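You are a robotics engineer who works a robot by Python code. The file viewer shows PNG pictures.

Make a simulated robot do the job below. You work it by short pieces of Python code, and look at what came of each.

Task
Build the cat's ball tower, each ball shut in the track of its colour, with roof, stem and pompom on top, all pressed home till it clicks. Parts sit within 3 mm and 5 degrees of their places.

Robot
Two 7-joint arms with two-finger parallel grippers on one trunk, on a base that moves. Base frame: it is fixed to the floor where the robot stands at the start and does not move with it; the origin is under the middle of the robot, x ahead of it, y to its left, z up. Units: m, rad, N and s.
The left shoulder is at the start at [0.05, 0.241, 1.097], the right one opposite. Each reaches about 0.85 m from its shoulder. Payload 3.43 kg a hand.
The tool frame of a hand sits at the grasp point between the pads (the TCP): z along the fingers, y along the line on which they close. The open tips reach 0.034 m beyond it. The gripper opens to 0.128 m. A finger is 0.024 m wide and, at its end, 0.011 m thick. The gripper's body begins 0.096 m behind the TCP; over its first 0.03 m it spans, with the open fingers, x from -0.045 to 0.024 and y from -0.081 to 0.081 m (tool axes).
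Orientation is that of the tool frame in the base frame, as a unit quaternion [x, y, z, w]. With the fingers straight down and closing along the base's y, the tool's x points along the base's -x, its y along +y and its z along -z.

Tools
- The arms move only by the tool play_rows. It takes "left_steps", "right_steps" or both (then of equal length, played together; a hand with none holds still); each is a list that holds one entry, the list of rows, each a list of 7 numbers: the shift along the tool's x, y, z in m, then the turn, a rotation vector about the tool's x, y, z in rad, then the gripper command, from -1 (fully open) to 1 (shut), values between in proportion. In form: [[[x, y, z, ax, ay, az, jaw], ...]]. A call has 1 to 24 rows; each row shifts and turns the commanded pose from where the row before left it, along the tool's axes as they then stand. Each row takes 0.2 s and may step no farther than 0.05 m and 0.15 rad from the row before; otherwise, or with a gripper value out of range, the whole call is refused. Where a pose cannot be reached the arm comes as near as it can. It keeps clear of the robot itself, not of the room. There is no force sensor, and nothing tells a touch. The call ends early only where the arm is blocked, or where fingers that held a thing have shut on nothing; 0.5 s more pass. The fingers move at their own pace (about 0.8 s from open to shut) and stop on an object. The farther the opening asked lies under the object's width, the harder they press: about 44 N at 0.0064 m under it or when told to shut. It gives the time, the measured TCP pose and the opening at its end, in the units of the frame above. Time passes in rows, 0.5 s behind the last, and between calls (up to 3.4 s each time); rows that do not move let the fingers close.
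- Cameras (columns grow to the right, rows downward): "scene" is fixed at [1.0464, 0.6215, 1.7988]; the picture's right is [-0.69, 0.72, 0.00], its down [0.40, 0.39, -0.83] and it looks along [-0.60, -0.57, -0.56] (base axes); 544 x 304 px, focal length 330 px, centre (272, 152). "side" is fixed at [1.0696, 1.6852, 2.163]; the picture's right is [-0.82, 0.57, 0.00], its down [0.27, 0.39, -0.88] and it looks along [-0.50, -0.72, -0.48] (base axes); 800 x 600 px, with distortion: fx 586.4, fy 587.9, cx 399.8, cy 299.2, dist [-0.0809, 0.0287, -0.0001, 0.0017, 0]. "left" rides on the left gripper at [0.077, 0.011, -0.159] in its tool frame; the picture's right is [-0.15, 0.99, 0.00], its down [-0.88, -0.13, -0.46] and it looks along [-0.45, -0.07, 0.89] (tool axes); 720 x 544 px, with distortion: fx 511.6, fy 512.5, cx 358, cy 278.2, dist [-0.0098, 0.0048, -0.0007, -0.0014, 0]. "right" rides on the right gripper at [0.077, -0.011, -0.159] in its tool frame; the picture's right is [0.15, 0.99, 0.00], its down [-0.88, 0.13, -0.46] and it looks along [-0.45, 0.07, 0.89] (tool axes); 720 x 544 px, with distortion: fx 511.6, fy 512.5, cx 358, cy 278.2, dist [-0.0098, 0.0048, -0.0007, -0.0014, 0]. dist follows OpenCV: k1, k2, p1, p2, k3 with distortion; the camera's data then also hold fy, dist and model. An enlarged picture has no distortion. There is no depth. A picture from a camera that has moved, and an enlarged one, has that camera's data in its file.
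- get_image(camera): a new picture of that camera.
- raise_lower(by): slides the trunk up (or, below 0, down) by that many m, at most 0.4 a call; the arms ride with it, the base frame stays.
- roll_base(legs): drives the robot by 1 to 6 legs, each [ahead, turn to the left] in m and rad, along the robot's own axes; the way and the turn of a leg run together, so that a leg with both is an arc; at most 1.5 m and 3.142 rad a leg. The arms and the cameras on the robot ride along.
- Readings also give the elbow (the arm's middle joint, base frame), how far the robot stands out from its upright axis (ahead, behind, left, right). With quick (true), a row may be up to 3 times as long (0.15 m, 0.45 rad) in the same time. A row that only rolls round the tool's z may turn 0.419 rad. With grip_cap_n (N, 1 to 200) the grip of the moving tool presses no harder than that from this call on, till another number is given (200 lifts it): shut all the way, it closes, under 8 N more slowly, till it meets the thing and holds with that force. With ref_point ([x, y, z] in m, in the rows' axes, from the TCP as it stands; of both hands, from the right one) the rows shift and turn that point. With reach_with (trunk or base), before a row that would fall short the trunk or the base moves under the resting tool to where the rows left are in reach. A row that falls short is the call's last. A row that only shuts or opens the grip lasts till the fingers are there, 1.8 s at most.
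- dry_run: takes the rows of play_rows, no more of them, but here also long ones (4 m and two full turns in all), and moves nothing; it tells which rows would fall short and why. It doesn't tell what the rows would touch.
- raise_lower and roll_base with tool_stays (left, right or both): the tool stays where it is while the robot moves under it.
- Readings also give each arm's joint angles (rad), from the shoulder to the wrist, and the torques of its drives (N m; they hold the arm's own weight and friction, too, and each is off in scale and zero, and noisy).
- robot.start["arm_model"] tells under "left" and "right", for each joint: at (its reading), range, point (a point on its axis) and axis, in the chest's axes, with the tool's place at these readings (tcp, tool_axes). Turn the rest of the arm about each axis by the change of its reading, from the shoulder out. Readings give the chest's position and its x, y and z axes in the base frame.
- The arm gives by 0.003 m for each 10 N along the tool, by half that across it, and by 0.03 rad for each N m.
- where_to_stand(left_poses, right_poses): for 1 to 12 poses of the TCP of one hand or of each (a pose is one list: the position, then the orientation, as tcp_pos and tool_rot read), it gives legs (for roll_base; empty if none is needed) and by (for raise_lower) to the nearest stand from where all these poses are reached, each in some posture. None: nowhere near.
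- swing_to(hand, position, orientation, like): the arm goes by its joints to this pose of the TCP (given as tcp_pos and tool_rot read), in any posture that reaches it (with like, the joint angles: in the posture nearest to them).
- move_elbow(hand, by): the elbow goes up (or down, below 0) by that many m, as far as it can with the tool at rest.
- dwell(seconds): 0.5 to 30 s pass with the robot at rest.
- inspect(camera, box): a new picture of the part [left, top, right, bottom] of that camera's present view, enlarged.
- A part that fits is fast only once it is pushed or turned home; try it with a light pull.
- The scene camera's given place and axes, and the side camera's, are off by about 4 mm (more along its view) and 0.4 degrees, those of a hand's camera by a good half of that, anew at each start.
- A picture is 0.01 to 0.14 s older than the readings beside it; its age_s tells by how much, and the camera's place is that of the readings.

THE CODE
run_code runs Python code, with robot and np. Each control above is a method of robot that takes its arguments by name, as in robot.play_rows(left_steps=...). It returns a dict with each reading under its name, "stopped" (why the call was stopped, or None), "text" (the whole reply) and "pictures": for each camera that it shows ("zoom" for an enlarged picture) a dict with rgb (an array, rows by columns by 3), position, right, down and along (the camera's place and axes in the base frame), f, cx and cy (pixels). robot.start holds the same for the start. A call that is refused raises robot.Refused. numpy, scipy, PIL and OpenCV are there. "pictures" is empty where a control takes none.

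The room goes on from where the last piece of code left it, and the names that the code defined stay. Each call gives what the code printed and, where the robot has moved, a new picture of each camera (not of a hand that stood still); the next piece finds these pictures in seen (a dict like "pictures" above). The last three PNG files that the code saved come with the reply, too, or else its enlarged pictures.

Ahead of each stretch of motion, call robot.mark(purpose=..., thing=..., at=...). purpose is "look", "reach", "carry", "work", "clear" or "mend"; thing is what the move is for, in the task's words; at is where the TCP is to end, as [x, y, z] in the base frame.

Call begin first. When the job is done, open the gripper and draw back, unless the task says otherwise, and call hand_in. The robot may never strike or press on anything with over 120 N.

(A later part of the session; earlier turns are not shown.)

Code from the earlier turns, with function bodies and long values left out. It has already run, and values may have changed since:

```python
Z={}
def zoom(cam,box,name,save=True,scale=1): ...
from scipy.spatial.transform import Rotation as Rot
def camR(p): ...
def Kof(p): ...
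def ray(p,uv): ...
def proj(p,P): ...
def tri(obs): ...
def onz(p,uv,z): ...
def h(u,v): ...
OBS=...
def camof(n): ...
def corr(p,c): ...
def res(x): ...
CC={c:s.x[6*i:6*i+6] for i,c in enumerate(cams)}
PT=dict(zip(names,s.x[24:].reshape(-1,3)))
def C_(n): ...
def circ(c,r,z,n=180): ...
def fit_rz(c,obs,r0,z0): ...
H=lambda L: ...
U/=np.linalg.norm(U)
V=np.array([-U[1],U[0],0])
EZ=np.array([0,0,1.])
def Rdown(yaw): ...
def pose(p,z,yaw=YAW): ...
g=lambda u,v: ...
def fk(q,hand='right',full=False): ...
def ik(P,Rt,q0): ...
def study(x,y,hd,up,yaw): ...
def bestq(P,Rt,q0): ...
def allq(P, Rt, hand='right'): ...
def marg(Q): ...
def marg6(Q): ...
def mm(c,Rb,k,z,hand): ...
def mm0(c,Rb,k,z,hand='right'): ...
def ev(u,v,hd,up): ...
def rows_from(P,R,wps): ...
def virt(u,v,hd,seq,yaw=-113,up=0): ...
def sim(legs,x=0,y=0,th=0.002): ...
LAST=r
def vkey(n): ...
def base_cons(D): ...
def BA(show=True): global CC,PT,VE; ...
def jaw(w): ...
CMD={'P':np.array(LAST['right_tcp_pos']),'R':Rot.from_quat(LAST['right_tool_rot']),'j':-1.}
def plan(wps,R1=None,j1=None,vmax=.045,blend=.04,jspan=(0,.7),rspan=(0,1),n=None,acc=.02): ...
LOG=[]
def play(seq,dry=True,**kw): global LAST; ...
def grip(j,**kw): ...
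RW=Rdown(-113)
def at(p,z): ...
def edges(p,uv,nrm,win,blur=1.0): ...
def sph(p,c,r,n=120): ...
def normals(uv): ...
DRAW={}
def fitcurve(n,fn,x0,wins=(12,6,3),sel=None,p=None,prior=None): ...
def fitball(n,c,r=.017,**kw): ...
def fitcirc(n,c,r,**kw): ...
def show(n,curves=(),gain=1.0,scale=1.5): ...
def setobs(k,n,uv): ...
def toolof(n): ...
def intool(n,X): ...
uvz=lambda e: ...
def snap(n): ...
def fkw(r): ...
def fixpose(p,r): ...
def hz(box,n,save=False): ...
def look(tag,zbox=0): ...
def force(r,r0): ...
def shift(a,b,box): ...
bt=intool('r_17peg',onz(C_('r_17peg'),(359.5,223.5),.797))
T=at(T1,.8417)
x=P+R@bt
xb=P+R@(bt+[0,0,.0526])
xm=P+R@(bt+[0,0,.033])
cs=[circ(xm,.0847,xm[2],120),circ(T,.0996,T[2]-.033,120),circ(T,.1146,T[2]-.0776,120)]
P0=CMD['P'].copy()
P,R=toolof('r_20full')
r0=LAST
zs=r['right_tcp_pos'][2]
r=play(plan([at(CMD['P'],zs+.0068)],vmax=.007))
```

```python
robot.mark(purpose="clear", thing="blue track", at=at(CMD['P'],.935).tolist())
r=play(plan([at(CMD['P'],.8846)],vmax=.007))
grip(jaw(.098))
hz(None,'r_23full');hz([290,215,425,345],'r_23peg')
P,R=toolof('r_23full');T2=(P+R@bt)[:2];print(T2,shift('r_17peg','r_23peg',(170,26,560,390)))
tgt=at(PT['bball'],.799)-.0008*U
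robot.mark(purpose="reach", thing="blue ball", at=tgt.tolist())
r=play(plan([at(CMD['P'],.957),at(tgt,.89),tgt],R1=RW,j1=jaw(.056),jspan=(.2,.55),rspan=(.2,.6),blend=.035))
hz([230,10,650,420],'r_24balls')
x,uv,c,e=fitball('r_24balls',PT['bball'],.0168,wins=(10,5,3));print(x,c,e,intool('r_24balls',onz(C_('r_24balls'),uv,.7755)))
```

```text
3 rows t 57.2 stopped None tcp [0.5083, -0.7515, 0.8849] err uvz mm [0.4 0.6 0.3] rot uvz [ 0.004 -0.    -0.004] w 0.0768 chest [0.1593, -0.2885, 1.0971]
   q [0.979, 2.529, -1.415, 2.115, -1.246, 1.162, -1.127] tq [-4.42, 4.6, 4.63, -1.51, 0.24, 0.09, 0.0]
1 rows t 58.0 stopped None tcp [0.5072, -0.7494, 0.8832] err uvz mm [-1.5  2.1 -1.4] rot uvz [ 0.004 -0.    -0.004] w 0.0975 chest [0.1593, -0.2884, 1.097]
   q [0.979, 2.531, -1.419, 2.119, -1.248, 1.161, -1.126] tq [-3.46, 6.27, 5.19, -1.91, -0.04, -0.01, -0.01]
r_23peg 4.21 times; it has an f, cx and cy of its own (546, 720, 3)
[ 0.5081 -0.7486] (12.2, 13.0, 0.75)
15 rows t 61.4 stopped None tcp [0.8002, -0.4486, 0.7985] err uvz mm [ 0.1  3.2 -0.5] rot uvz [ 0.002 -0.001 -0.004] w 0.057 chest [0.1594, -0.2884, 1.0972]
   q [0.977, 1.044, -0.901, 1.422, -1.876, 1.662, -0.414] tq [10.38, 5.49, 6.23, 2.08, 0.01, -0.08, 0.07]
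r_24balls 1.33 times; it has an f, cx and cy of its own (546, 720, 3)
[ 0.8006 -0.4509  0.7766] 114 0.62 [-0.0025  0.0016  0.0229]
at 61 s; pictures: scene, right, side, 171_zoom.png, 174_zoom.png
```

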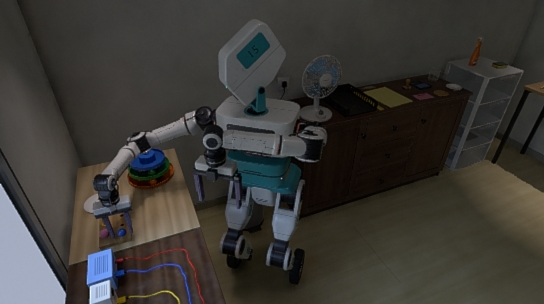

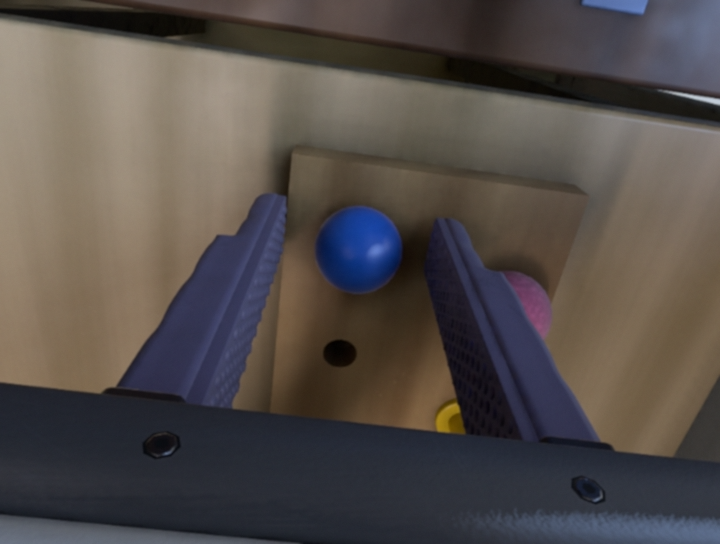

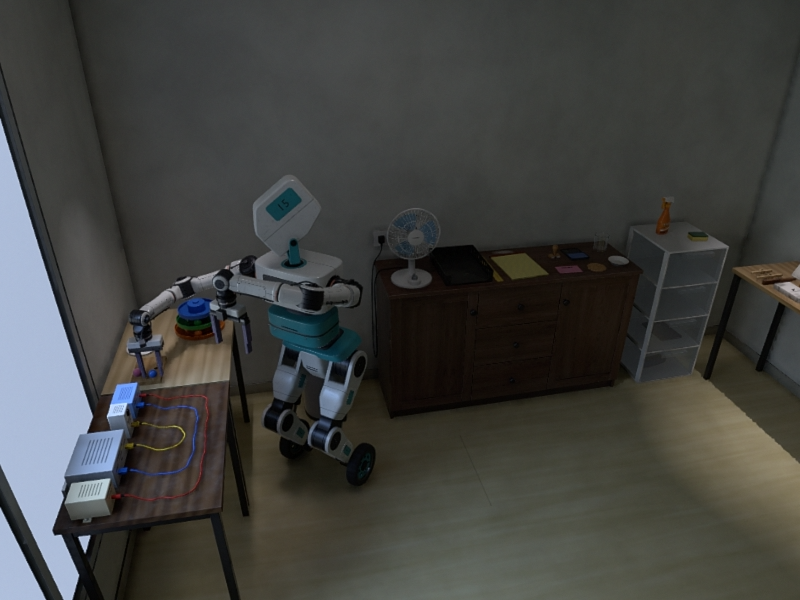

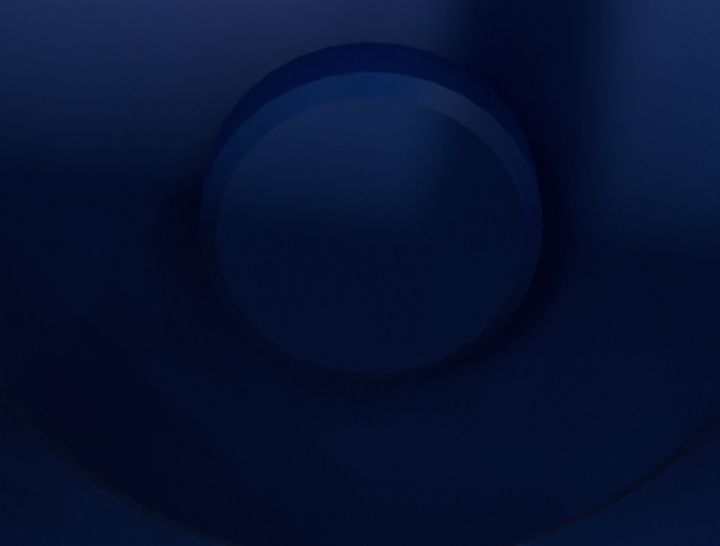

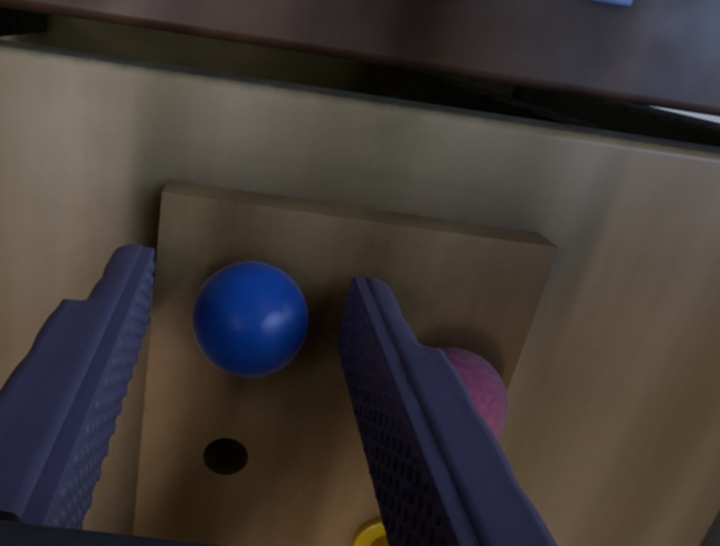

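```python
print(LAST['text'])
for c,r in LOG: print(r['t'],np.round(c['P'],3),r['right_elbow'],r['right_joint angles'])
T2=onz(C_('r_23peg'),(371.5,239.5),.8863)[:2];print(T2)
```

```text
t: 61.4
left_tcp_pos: [0.5545, -0.092, 1.0378]
left_tool_rot: [-0.241, 0.971, 0.001, 0.0]
left_grip_width: 0.1281
left_joint angles: [1.986, 0.141, -1.553, 1.37, -1.18, 1.721, -1.878]
left_joint torques: [16.29, 2.73, 8.47, -2.03, 0.07, 0.19, 0.0]
left_elbow: [0.3319, 0.1038, 1.2215]
right_tcp_pos: [0.8002, -0.4486, 0.7985]
right_tool_rot: [0.835, 0.55, 0.001, 0.0]
right_grip_width: 0.057
right_joint angles: [0.977, 1.044, -0.901, 1.422, -1.876, 1.662, -0.414]
right_joint torques: [10.38, 5.49, 6.23, 2.08, 0.01, -0.08, 0.07]
right_elbow: [0.5671, -0.6422, 1.0108]
right joints allow a turn about the tool's z of: [3.665, -2.618]
trunk travel left (down, up): [-0.268, 0.133]
robot x, y, heading: [0.1589, -0.2837, 0.481]
stands out: [0.567, 0.28, 0.322, 0.568]
chest position: [0.1594, -0.2884, 1.0972]
chest axes: [[0.8853, 0.465, -0.0001], [-0.465, 0.8853, 0.0], [0.0001, 0.0, 1.0]]
13.2 [ 0.777 -0.507  0.905] [0.5285, -0.6393, 1.2508] [-0.541, 2.224, 0.15, 1.548, -0.958, 1.164, -0.6]
14.7 [ 0.776 -0.508  0.798] [0.5668, -0.6294, 1.2121] [-0.82, 2.206, 0.182, 1.538, -1.009, 0.92, -0.579]
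17.1 [ 0.776 -0.508  0.798] [0.5668, -0.6294, 1.2121] [-0.819, 2.206, 0.18, 1.539, -1.009, 0.918, -0.578]
19.6 [ 0.544 -0.663  0.865] [0.3247, -0.7115, 1.3042] [0.496, 2.457, -1.162, 2.281, -1.136, 0.81, -0.857]
20.9 [ 0.543 -0.665  0.794] [0.3778, -0.724, 1.2742] [0.36, 2.276, -1.25, 2.248, -1.361, 0.609, -0.684]
21.7 [ 0.543 -0.665  0.794] [0.3773, -0.7229, 1.2737] [0.36, 2.279, -1.25, 2.248, -1.36, 0.609, -0.686]
23.7 [ 0.575 -0.513  0.852] [0.4419, -0.6958, 1.278] [0.058, 2.224, -0.475, 2.384, -1.321, 0.864, -0.14]
25.1 [ 0.576 -0.513  0.796] [0.4748, -0.6943, 1.2465] [-0.164, 2.126, -0.435, 2.358, -1.557, 0.766, 0.021]
26.2 [ 0.576 -0.513  0.796] [0.4774, -0.6947, 1.2478] [-0.162, 2.126, -0.436, 2.358, -1.559, 0.766, 0.023]
28.6 [ 0.509 -0.748  0.86 ] [0.2683, -0.7255, 1.2784] [0.721, 2.517, -1.459, 2.126, -1.133, 0.885, -1.19]
29.8 [ 0.509 -0.748  0.841] [0.2814, -0.7299, 1.2747] [0.7, 2.47, -1.491, 2.124, -1.176, 0.831, -1.15]
30.9 [ 0.509 -0.748  0.828] [0.2857, -0.7333, 1.2737] [0.7, 2.461, -1.497, 2.119, -1.178, 0.824, -1.15]
32.2 [ 0.509 -0.748  0.846] [0.2794, -0.7273, 1.2755] [0.696, 2.484, -1.478, 2.131, -1.166, 0.841, -1.154]
33.1 [ 0.509 -0.748  0.84 ] [0.2825, -0.7316, 1.2751] [0.696, 2.471, -1.492, 2.131, -1.18, 0.82, -1.148]
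33.9 [ 0.509 -0.748  0.84 ] [0.2814, -0.7291, 1.2741] [0.695, 2.468, -1.494, 2.129, -1.182, 0.819, -1.147]
36.8 [ 0.751 -0.563  0.798] [0.5199, -0.6995, 1.1737] [-0.62, 1.918, 0.143, 1.63, -1.283, 1.068, -0.565]
39.2 [ 0.751 -0.563  0.798] [0.5221, -0.7013, 1.1717] [-0.618, 1.916, 0.141, 1.632, -1.285, 1.068, -0.565]
41.8 [ 0.535 -0.682  0.859] [0.2972, -0.7396, 1.2624] [0.73, 2.405, -1.292, 2.244, -1.264, 0.955, -0.855]
43.0 [ 0.534 -0.683  0.837] [0.3073, -0.7442, 1.257] [0.709, 2.367, -1.351, 2.251, -1.33, 0.883, -0.817]
43.5 [ 0.534 -0.683  0.837] [0.3073, -0.7442, 1.257] [0.709, 2.365, -1.351, 2.251, -1.33, 0.883, -0.815]
46.0 [ 0.7   -0.915  0.852] [0.4454, -0.7591, 1.1291] [0.661, 1.742, -1.07, 0.768, -1.18, 1.4, -1.655]
47.4 [ 0.701 -0.917  0.796] [0.4574, -0.7525, 1.1109] [0.63, 1.66, -1.204, 0.696, -1.068, 1.276, -1.709]
48.5 [ 0.701 -0.917  0.796] [0.4574, -0.7525, 1.1109] [0.628, 1.66, -1.204, 0.696, -1.068, 1.276, -1.709]
51.2 [ 0.506 -0.75   0.905] [0.2218, -0.738, 1.2361] [0.988, 2.559, -1.365, 2.115, -1.213, 1.216, -1.141]
52.4 [ 0.507 -0.751  0.886] [0.2247, -0.7369, 1.2334] [0.993, 2.55, -1.405, 2.122, -1.239, 1.178, -1.136]
53.6 [ 0.508 -0.752  0.89 ] [0.2239, -0.7428, 1.2322] [0.988, 2.539, -1.403, 2.115, -1.237, 1.182, -1.133]
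54.8 [ 0.508 -0.752  0.872] [0.2285, -0.7427, 1.235] [0.984, 2.524, -1.422, 2.108, -1.25, 1.162, -1.129]
56.3 [ 0.508 -0.752  0.891] [0.2294, -0.7407, 1.2341] [0.979, 2.536, -1.4, 2.114, -1.236, 1.178, -1.131]
57.2 [ 0.508 -0.752  0.885] [0.2263, -0.744, 1.233] [0.979, 2.529, -1.415, 2.115, -1.246, 1.162, -1.127]
58.0 [ 0.508 -0.752  0.885] [0.2263, -0.744, 1.233] [0.979, 2.531, -1.419, 2.119, -1.248, 1.161, -1.126]
61.4 [ 0.799 -0.452  0.799] [0.5671, -0.6422, 1.0108] [0.977, 1.044, -0.901, 1.422, -1.876, 1.662, -0.414]
[ 0.5088 -0.7497]
at 61 s; pictures: none, as the robot has not moved
```

```python
Pg=CMD['P']-.0028*V+.0005*U
r=play([(Pg,RW,jaw(.048)),(Pg,RW,1.)],grip_cap_n=16)
assert .029<r['right_grip_width']<.035
hz([230,10,650,420],'r_25balls')
x,uv,c,e=fitball('r_25balls',PT['bball'],.0168,wins=(10,5,3));bb=intool('r_25balls',onz(C_('r_25balls'),uv,.7755));print(x,c,e,bb)
spot=at(T2,0)+(.058-bb[0])*V
zrel=r['right_tcp_pos'][2]-.005+.0892
robot.mark(purpose="carry", thing="blue ball", at=at(spot,zrel).tolist())
r=play(plan([at(CMD['P'],.915),at(spot,.96),at(spot,zrel+.03)],blend=.04))
hz(None,'r_26full')
print(uvz(np.array(r['right_tcp_pos'])-at(T2,zrel)),r['right_elbow'])
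T=at(T2,.8863);show('r_26full',[circ(T,.0847,T[2]-.033,120),circ(T,.0125,T[2],40)])
```

```text
2 rows t 64.3 stopped None tcp [0.7987, -0.4525, 0.7977] err uvz mm [-0.3  1.8 -1.3] rot uvz [ 0.003 -0.002 -0.004] w 0.0324 chest [0.1593, -0.2884, 1.0972]
   q [0.97, 1.054, -0.897, 1.431, -1.873, 1.658, -0.414] tq [10.7, 5.46, 5.86, 1.42, -0.05, 0.03, -0.03]
r_25balls 1.33 times; it has an f, cx and cy of its own (546, 720, 3)
[ 0.7993 -0.452   0.7752] 103 0.5 [0.0006 0.0004 0.0223]
13 rows t 67.3 stopped None tcp [0.5295, -0.6945, 0.9106] err uvz mm [-2.3  1.6 -1.3] rot uvz [ 0.     0.    -0.003] w 0.0324 chest [0.159, -0.2881, 1.0978]
   q [1.271, 2.4, -1.297, 2.218, -1.354, 1.491, -0.841] tq [-3.71, 3.18, 5.55, -1.39, -0.16, -0.1, -0.03]
[-2.3 59.  28.7] [0.2387, -0.7737, 1.1648]
at 67 s; pictures: scene, right, side, r_26full_o.png
```

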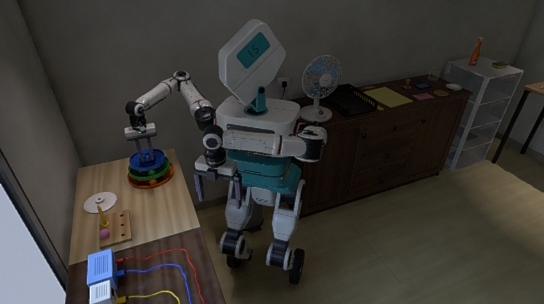

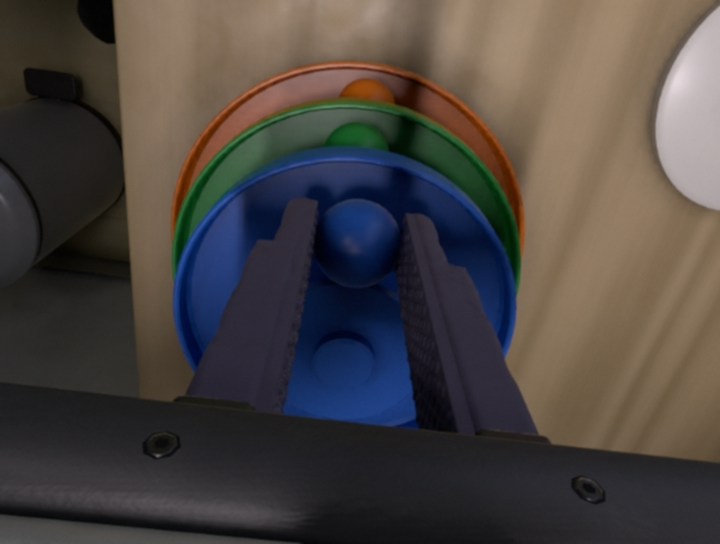

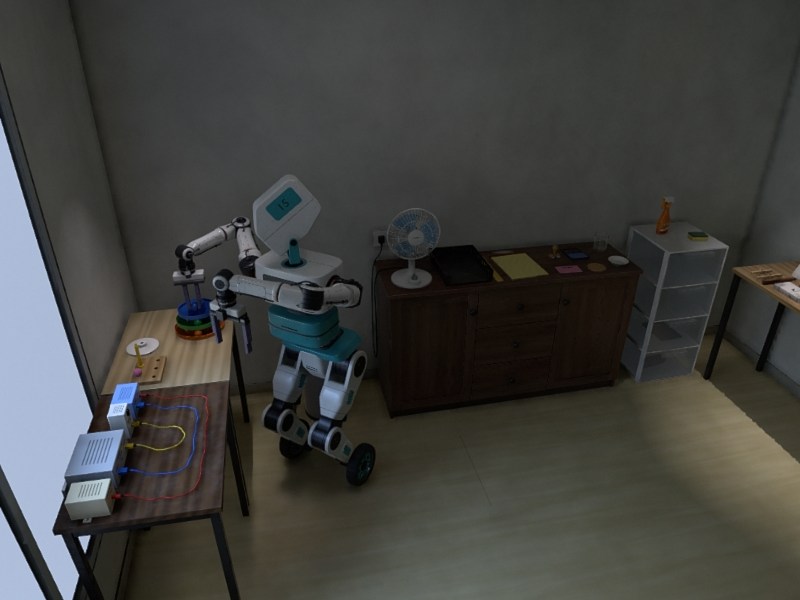

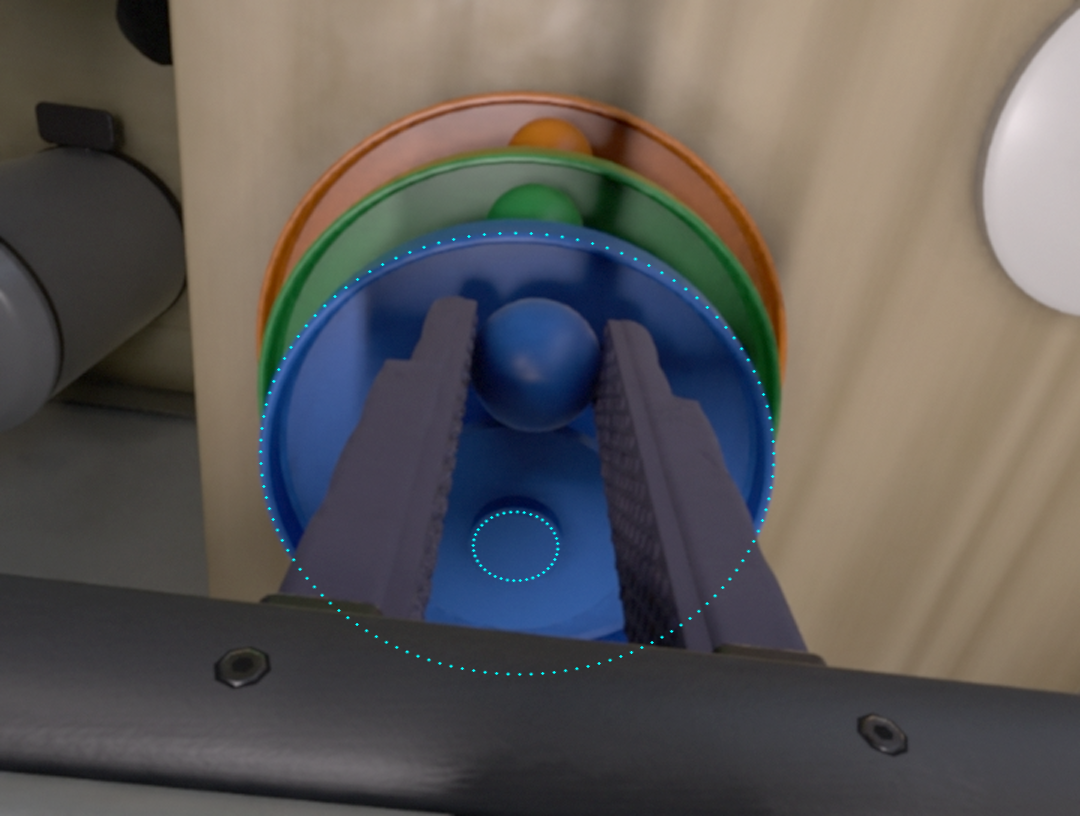

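```python
hz([300,320,390,400],'r_26peg')
r=play(plan([at(CMD['P']+.0015*U-.0003*V,zrel+.0005)],vmax=.015))
robot.mark(purpose="clear", thing="blue ball", at=at(CMD['P'],.93).tolist())
grip(jaw(.042))
robot.mark(purpose="reach", thing="roof", at=at(PT['hole'],.795).tolist())
r=play(plan([at(CMD['P'],.95),at(PT['hole'],.89),at(PT['hole'],.835)],j1=jaw(.062),jspan=(.2,.7),blend=.035));print(r['right_elbow'])
hz(None,'r_27full');hz([290,150,425,275],'r_27knob',save=True)
look('27',5)
```

```text
r_26peg 6.83 times; it has an f, cx and cy of its own (546, 720, 3)
4 rows t 68.4 stopped None tcp [0.5293, -0.6957, 0.8802] err uvz mm [-3.5  0.7 -2.2] rot uvz [ 0.001  0.002 -0.004] w 0.0324 chest [0.1589, -0.2882, 1.0978]
   q [1.265, 2.384, -1.407, 2.222, -1.422, 1.4, -0.84] tq [-3.44, 3.61, 6.03, -0.47, -0.03, -0.03, 0.0]
1 rows t 69.2 stopped None tcp [0.5292, -0.6956, 0.8803] err uvz mm [-3.6  0.8 -2.1] rot uvz [ 0.     0.    -0.004] w 0.0416 chest [0.1589, -0.2881, 1.0978]
   q [1.265, 2.384, -1.407, 2.222, -1.422, 1.4, -0.84] tq [-3.3, 2.88, 5.34, -1.04, -0.05, 0.01, -0.01]
10 rows t 71.7 stopped None tcp [0.7762, -0.721, 0.8339] err uvz mm [-3.4  0.8 -1.1] rot uvz [-0.002 -0.003 -0.004] w 0.0625 chest [0.1589, -0.2881, 1.0974]
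   q [1.014, 1.571, -1.108, 1.236, -1.543, 1.48, -1.018] tq [5.04, 8.53, 5.87, 0.11, 0.04, -0.07, 0.07]
[0.4748, -0.7418, 1.095]
r_27knob 4.38 times; it has an f, cx and cy of its own (546, 720, 3)
sd_27 9.92 times; it has an f, cx and cy of its own (602, 800, 3)
sc_27 5.43 times; it has an f, cx and cy of its own (304, 544, 3)
at 72 s; pictures: scene, right, side, r_27knob.png, sd_27.png, sc_27.png
```

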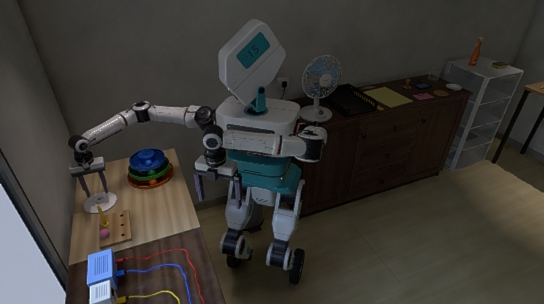

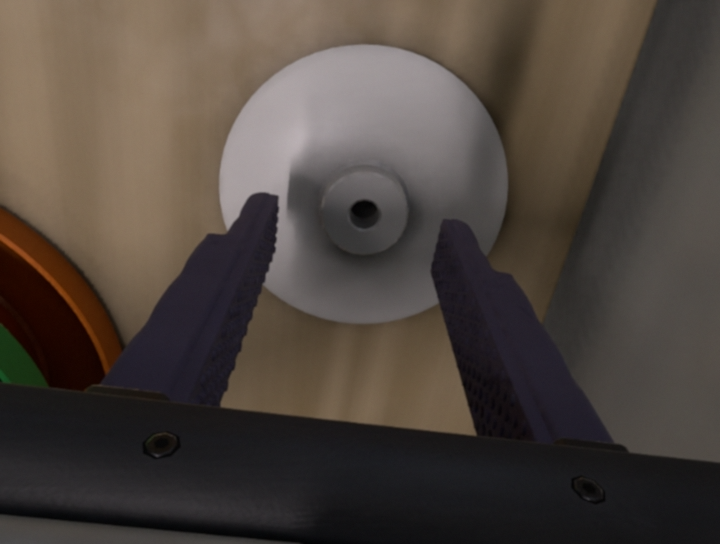

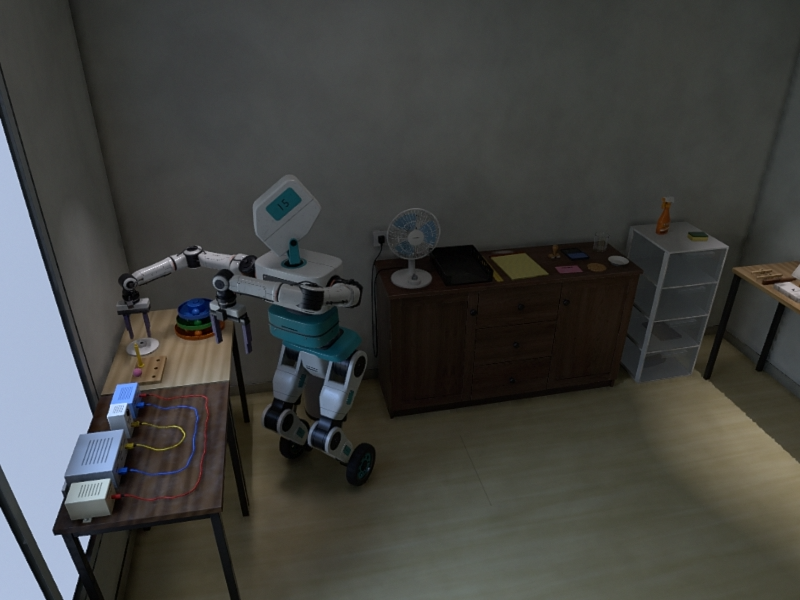

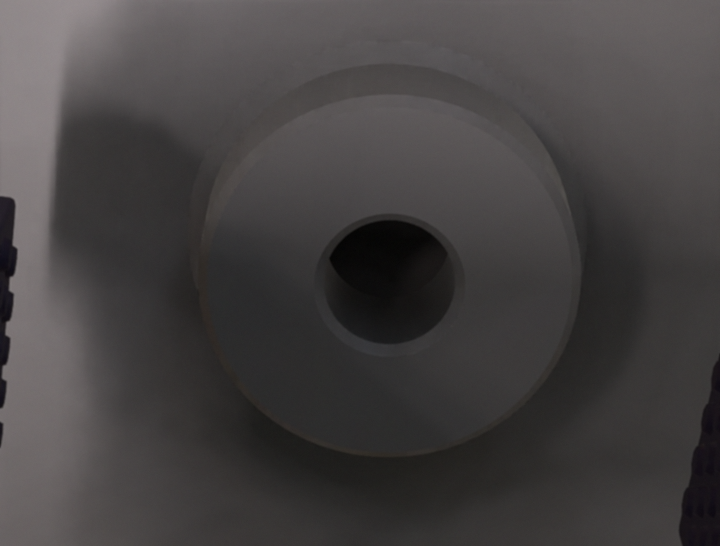

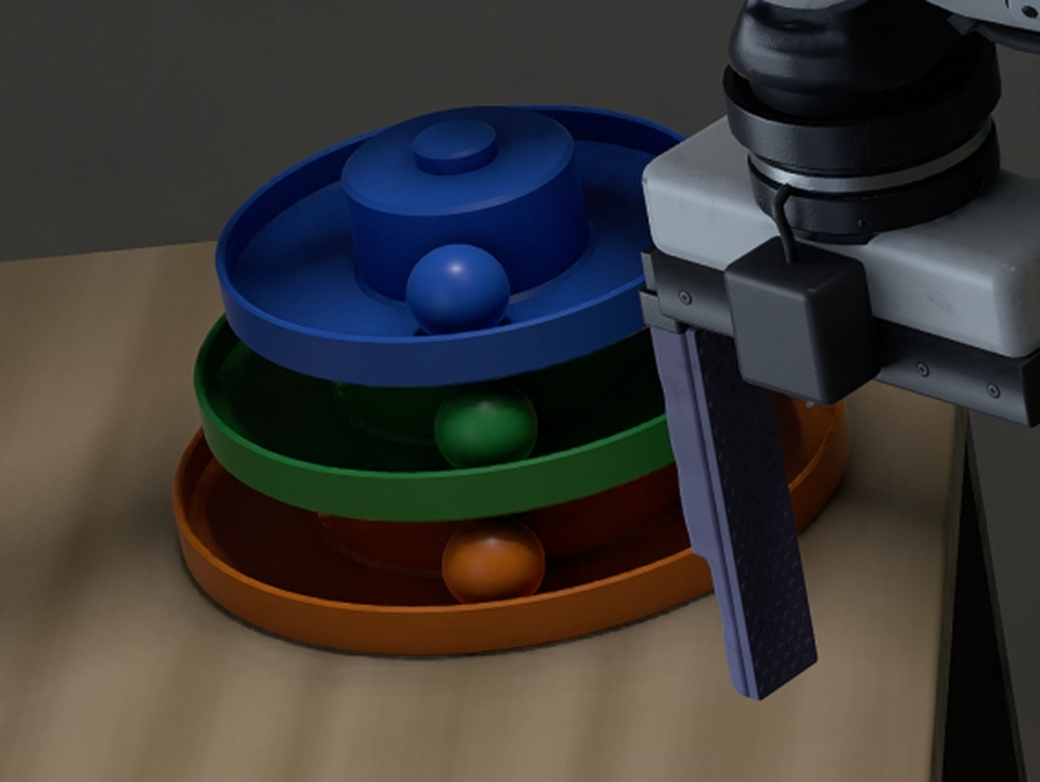

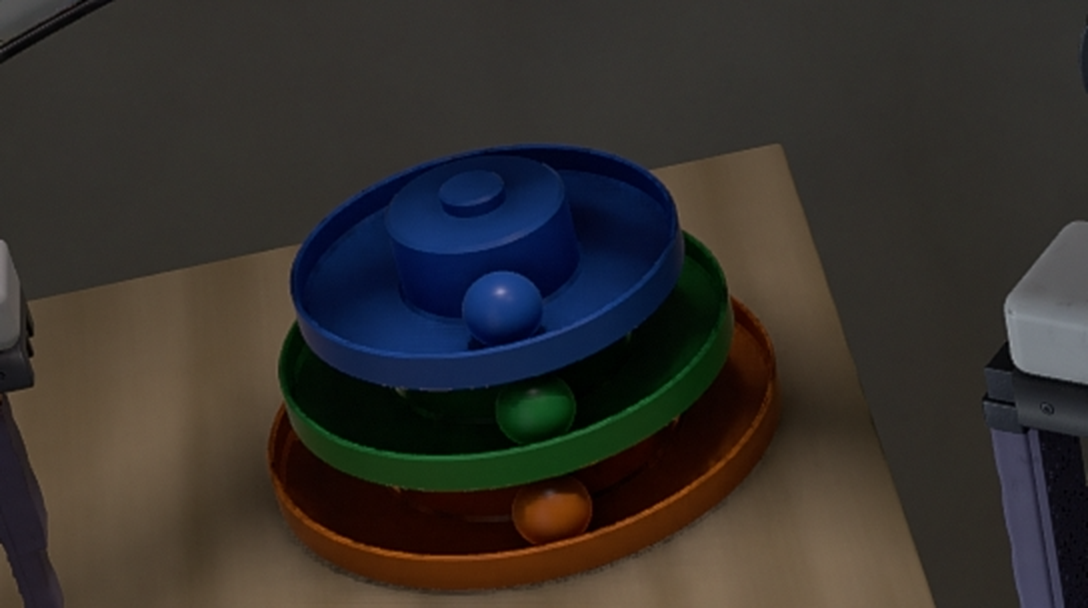

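```python
r1={'right_tcp_pos':[0.6336,-0.4707,1.0416],'right_tool_rot':[-0.239,0.971,-0.001,-0.001]}
for n in Z:
    if n in('r_green','r_corner'): fixpose(Z[n],robot.start)
    elif n in('r_1full','r_1balls','r_1green','r_1corner'): fixpose(Z[n],r1)
    elif n in('r_2full','r_2balls','r_2green'): fixpose(Z[n],LOG[0][1])
    elif n in('r_3full','r_3balls','r_3collar'): fixpose(Z[n],LOG[2][1])
    elif n in('r_4full','r_4peg'): fixpose(Z[n],LOG[3][1])
setobs('hole','r_27knob',(390,286));setobs('bpeg','r_16peg',(378.5,338));setobs('gpeg','r_6peg',(353,296.5))
setobs('stemtop','r_13tip',(656,428));setobs('collar','r_13collar',(326,268))
x,uv,c,e=fitball('r_13balls',PT['gball'],.0167,wins=(10,5,3));setobs('gball','r_13balls',uv)
x,uv,c,e=fitball('r_24balls',PT['bball'],.0168,wins=(10,5,3));setobs('bball','r_24balls',uv);DRAW.clear()
CCold=dict(CC);BA()
Hh=PT['hole']
show('r_27knob',[circ(Hh,.0078,Hh[2],40),circ(Hh,.0066,Hh[2]-.0012,40),circ(Hh,.0066,Hh[2]-.016,40),circ(Hh,.02,Hh[2]-.001,60),circ(Hh,.02,Hh[2]-.012,60)],gain=1.5)
show('sd_bw',[circ(Hh,.02,Hh[2]-.001,60),circ(Hh,.02,Hh[2]-.012,60),circ(Hh,.07,Hh[2]-.028,100),circ(Hh,.07,Hh[2]-.019,100)])
print('T2',onz(C_('r_23peg'),(371.5,239.5),PT['bpeg'][2]+.0892))
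show('r_26peg',[circ(T2,.0125,PT['bpeg'][2]+.0892,40)],gain=2)
```

```text
cost 9.928959442311912 right [ 0.0002 -0.0006  0.0002 -0.001   0.0005  0.0006] [0.0008 0.001  0.002  0.0021 0.0021 0.0019]
gpeg [ 0.5759 -0.514   0.796 ] [0.0005 0.0005 0.0022]
opeg [ 0.5086 -0.7494  0.7959] [0.0007 0.001  0.0023]
bpeg [ 0.7007 -0.9165  0.796 ] [0.0007 0.0008 0.0023]
hole [ 0.7791 -0.7254  0.7706] [0.0006 0.001  0.0025]
stemtop [ 0.8246 -0.5607  0.8717] [0.0007 0.001  0.0022]
gball [ 0.7532 -0.5632  0.7746] [0.0006 0.0006 0.0022]
oball [ 0.7765 -0.508   0.7746] [0.0006 0.0007 0.0022]
bball [ 0.8    -0.4527  0.7746] [0.0006 0.0006 0.0022]
pom [ 0.8519 -0.4964  0.7751] [0.0006 0.0007 0.0023]
collar [ 0.8243 -0.5607  0.7633] [0.0006 0.0008 0.0024]
brd1 [ 0.7142 -0.5792  0.7593] [0.0006 0.0007 0.0023]
brd2 [ 0.7836 -0.4139  0.7594] [0.0007 0.0008 0.0022]
brd2b [ 0.7839 -0.4139  0.7439] [0.0007 0.0008 0.0023]
corner [ 0.5439 -0.2801  0.7435] [0.0009 0.001  0.0023]
corner3 [ 0.7511 -1.0797  0.7435] [0.0025 0.006  0.0025]
[ 0.2588 -0.3935  1.2018] [-0.0001  0.     -0.     -0.     -0.0004 -0.0001]
[ 0.5617 -0.5859  1.0245] [ 0.     -0.0001  0.      0.0002  0.0001 -0.    ]
[ 0.5713 -0.5155  1.2013] [ 0.0001  0.0001 -0.0002 -0.0002 -0.0002  0.0005]
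[ 0.5959 -0.4373  1.0091] [ 0.0003 -0.     -0.      0.      0.0006  0.0001]
[ 0.72   -0.8379  1.0102] [-0.0003  0.      0.     -0.     -0.0006 -0.0001]
[ 0.7707 -0.4892  0.957 ] [-0.0004 -0.0003  0.0002  0.0002 -0.0005 -0.0001]
[ 0.7956 -0.6452  0.9931] [ 0.0004 -0.0001 -0.      0.0001  0.0008  0.0001]
[ 0.7973 -0.4322  0.9594] [-0.0004 -0.0001 -0.      0.0002 -0.0006 -0.0002]
[ 0.7973 -0.4305  1.0645] [ 0.0003  0.0001 -0.     -0.0002  0.0008  0.    ]
[ 0.8197 -0.374   0.958 ] [ 0.0001  0.0003  0.     -0.0005  0.0001  0.    ]
T2 [ 0.5083 -0.7505  0.8852]
at 72 s; pictures: r_27knob_o.png, sd_bw_o.png, r_26peg_o.png
```

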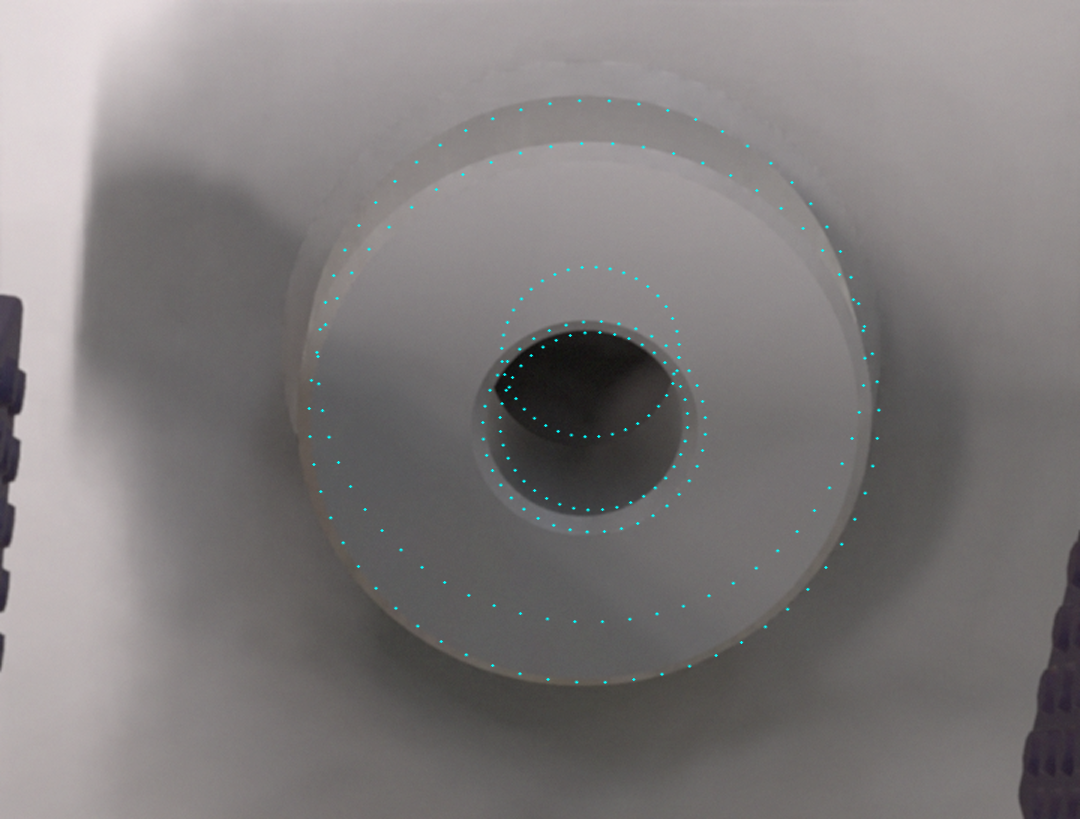

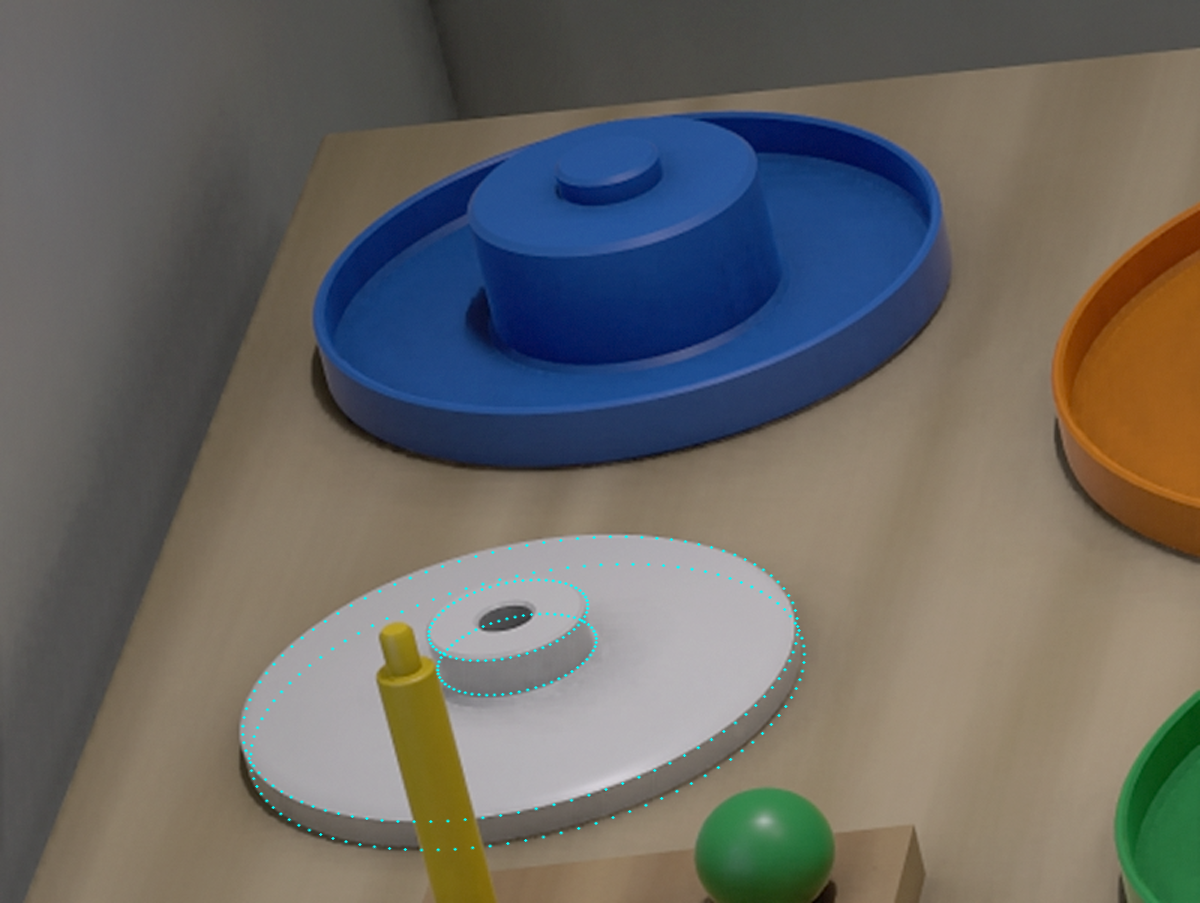

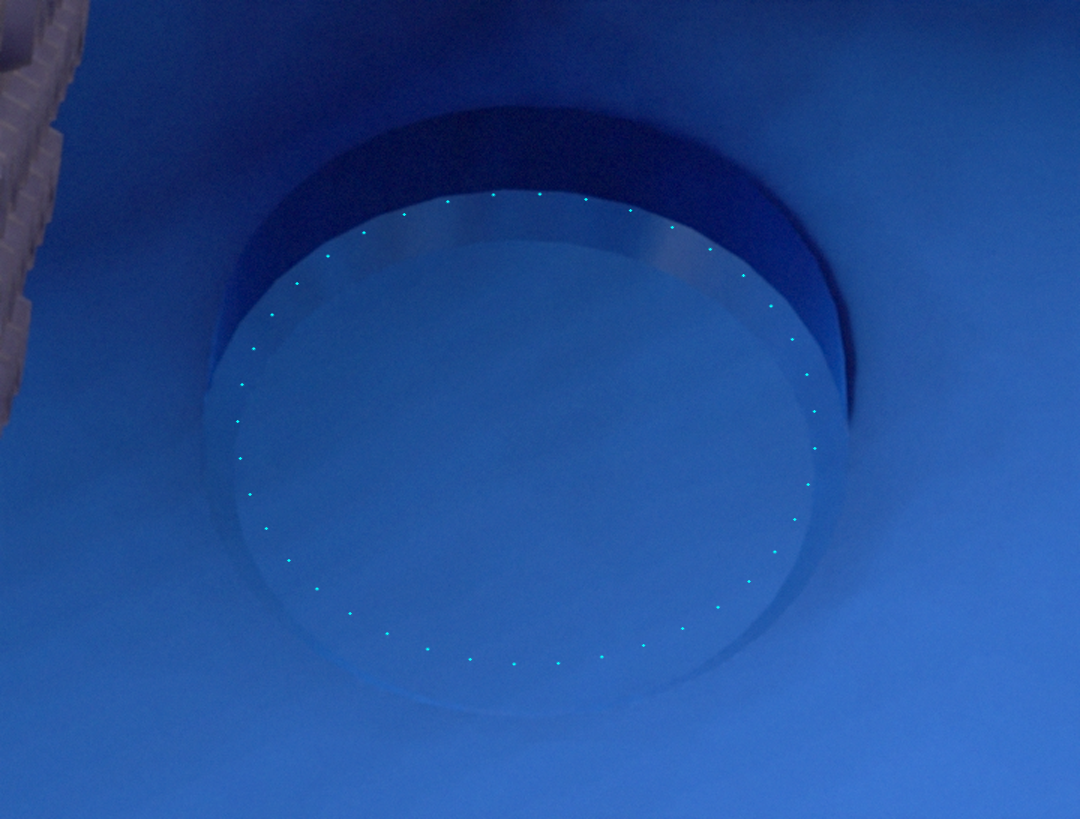

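```python
OBS['t3']=[('r_23peg',(371.5,239.5)),('r_26peg',(349.5,321.5)),('sd_27',(454/1.3,139/1.3)),('sc_27',h(471,188))];BA(False);print(PT['t3'],PT['hole'],PT['bpeg'],PT['corner'])
r=play(plan([at(PT['hole']+.0023*U-.0008*V,.7948)],vmax=.02));print(r['right_elbow'])
r=grip(1.0,grip_cap_n=200)
hz(None,'r_28full');hz([290,175,425,305],'r_28knob',save=True)
zoom("side",[120,320,175,365],"sd_28")
```

```text
cost 11.188480354798472 right [ 0.0003 -0.0005  0.0004 -0.0006  0.0002  0.0006] [0.0008 0.001  0.0019 0.0021 0.002  0.0019]
[ 0.5084 -0.7508  0.8859] [ 0.7791 -0.7255  0.7705] [ 0.7007 -0.9165  0.796 ] [ 0.5439 -0.2802  0.7434]
4 rows t 72.9 stopped None tcp [0.7792, -0.726, 0.7929] err uvz mm [-2.   0.4 -1.9] rot uvz [-0.002 -0.003 -0.004] w 0.0625 chest [0.159, -0.2881, 1.0974]
   q [0.948, 1.539, -1.155, 1.178, -1.511, 1.37, -1.051] tq [5.24, 9.26, 5.67, -0.3, 0.07, -0.1, -0.01]
[0.4832, -0.7386, 1.0879]
1 rows t 73.6 stopped None tcp [0.7791, -0.7259, 0.7929] err uvz mm [-2.1  0.4 -1.9] rot uvz [-0.003 -0.005 -0.004] w 0.0387 chest [0.1589, -0.2881, 1.0974]
   q [0.948, 1.539, -1.155, 1.18, -1.511, 1.368, -1.051] tq [5.17, 9.31, 5.86, -0.18, -0.02, -0.03, 0.01]
r_28knob 4.21 times; it has an f, cx and cy of its own (546, 720, 3)
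sd_28 13.07 times; it has an f, cx and cy of its own (602, 800, 3)
at 74 s; pictures: scene, right, side, r_28knob.png, sd_28.png
```

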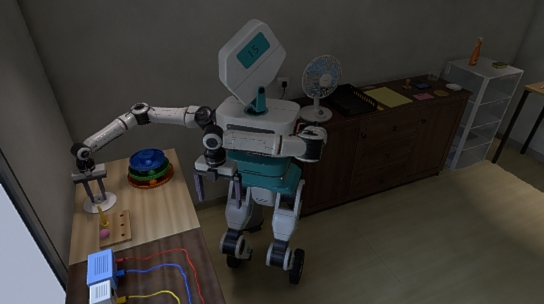

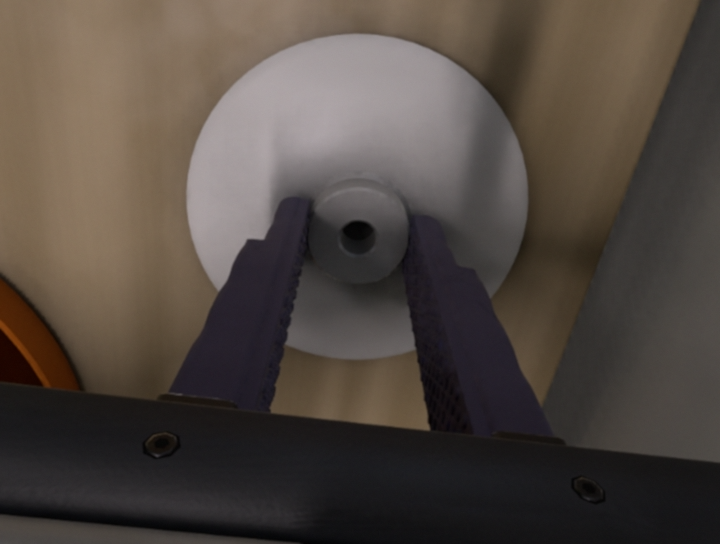

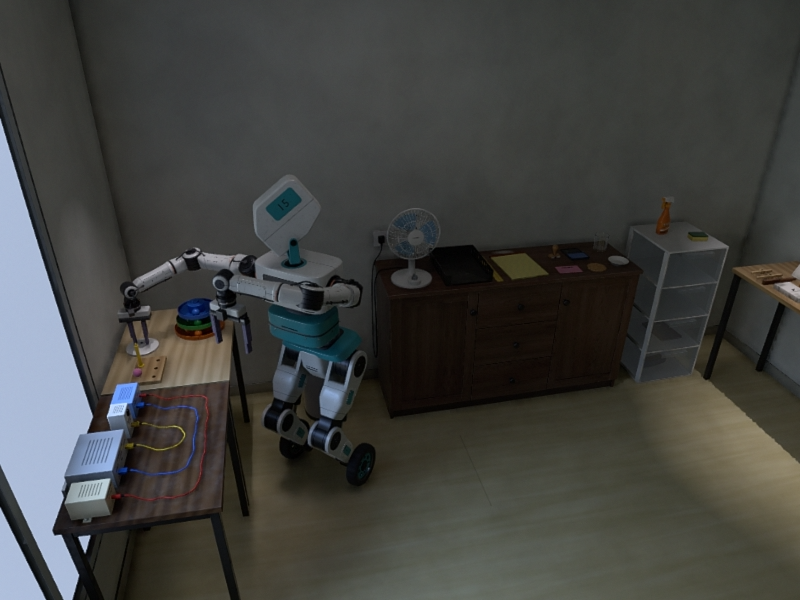

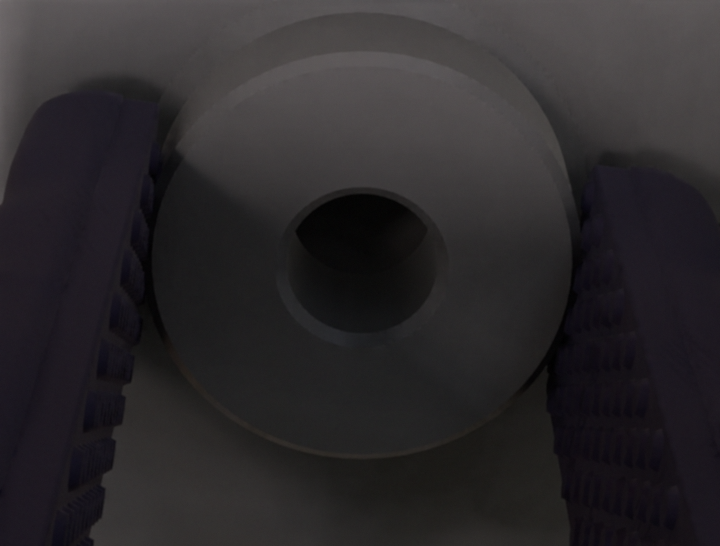

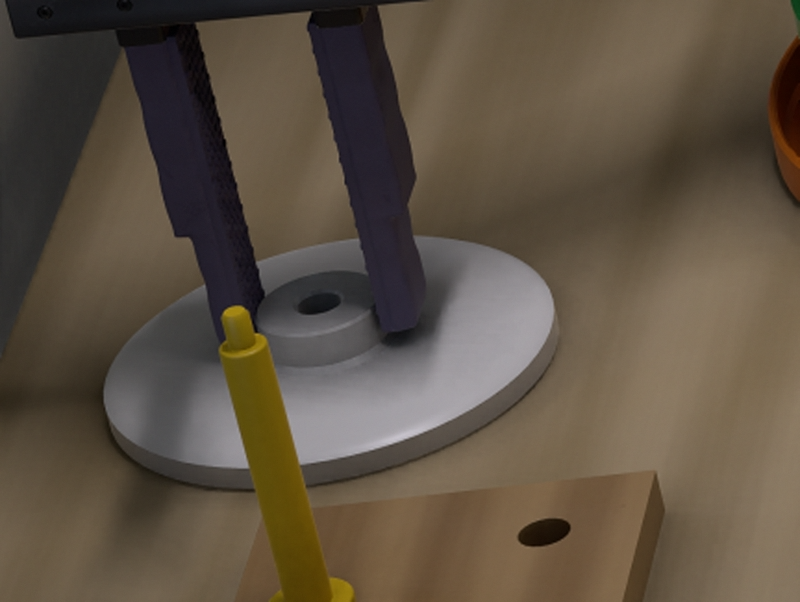

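```python
ht=intool('r_28knob',onz(C_('r_28knob'),(362,270),PT['hole'][2]));print(ht)
T=PT['t3'].copy()
tg=T-ht[0]*V-ht[1]*U+.002*U-.001*V
robot.mark(purpose="carry", thing="roof", at=at(tg,.927).tolist())
r=play(plan([at(CMD['P'],.965),at(tg,.968),at(tg,.9425)],R1=Rot.from_rotvec(-.005*U-.003*V)*RW,blend=.07,vmax=.04));print(r['right_elbow'])
hz(None,'r_29full');hz([290,175,425,305],'r_29knob');print('slip',shift('r_28knob','r_29knob',(240,150,480,390)))
P,R=toolof('r_29full');x=P+R@ht;print(uvz(P+R@(ht+[0,0,.027])-T))
cs=[circ(x,.0697,x[2]-.0195,120),circ(T,.0847,T[2]-.033,120),circ(T,.0996,T[2]-.078,120),circ(T,.1146,T[2]-.123,120)]
hz([150,0,570,320],'r_29top');show('r_29top',cs,gain=1.2)
zoom("side",[168,285,233,345],"sd_29",save=False);show('sd_29',cs)
zoom("scene",[115,135,190,191],"sc_29",save=False);show('sc_29',cs,scale=2)
```

```text
[0.0013 0.0005 0.0226]
13 rows t 76.7 stopped None tcp [0.509, -0.7519, 0.9424] err uvz mm [-0.5  1.5 -0.1] rot uvz [ 0.004 -0.001 -0.004] w 0.0387 chest [0.1589, -0.2882, 1.098]
   q [1.428, 2.47, -1.276, 2.079, -1.375, 1.691, -1.044] tq [-4.55, 1.9, 5.62, -0.85, -0.08, -0.13, 0.06]
[0.2094, -0.767, 1.1366]
r_29knob 4.21 times; it has an f, cx and cy of its own (546, 720, 3)
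slip (-3.2, 2.9, 0.73)
[1.6 0.6 6.7]
r_29top 1.70 times; it has an f, cx and cy of its own (546, 720, 3)
sd_29 9.91 times; it has an f, cx and cy of its own (602, 800, 3)
sc_29 5.43 times; it has an f, cx and cy of its own (304, 544, 3)
at 77 s; pictures: scene, right, side, r_29top_o.png, sd_29_o.png, sc_29_o.png
```

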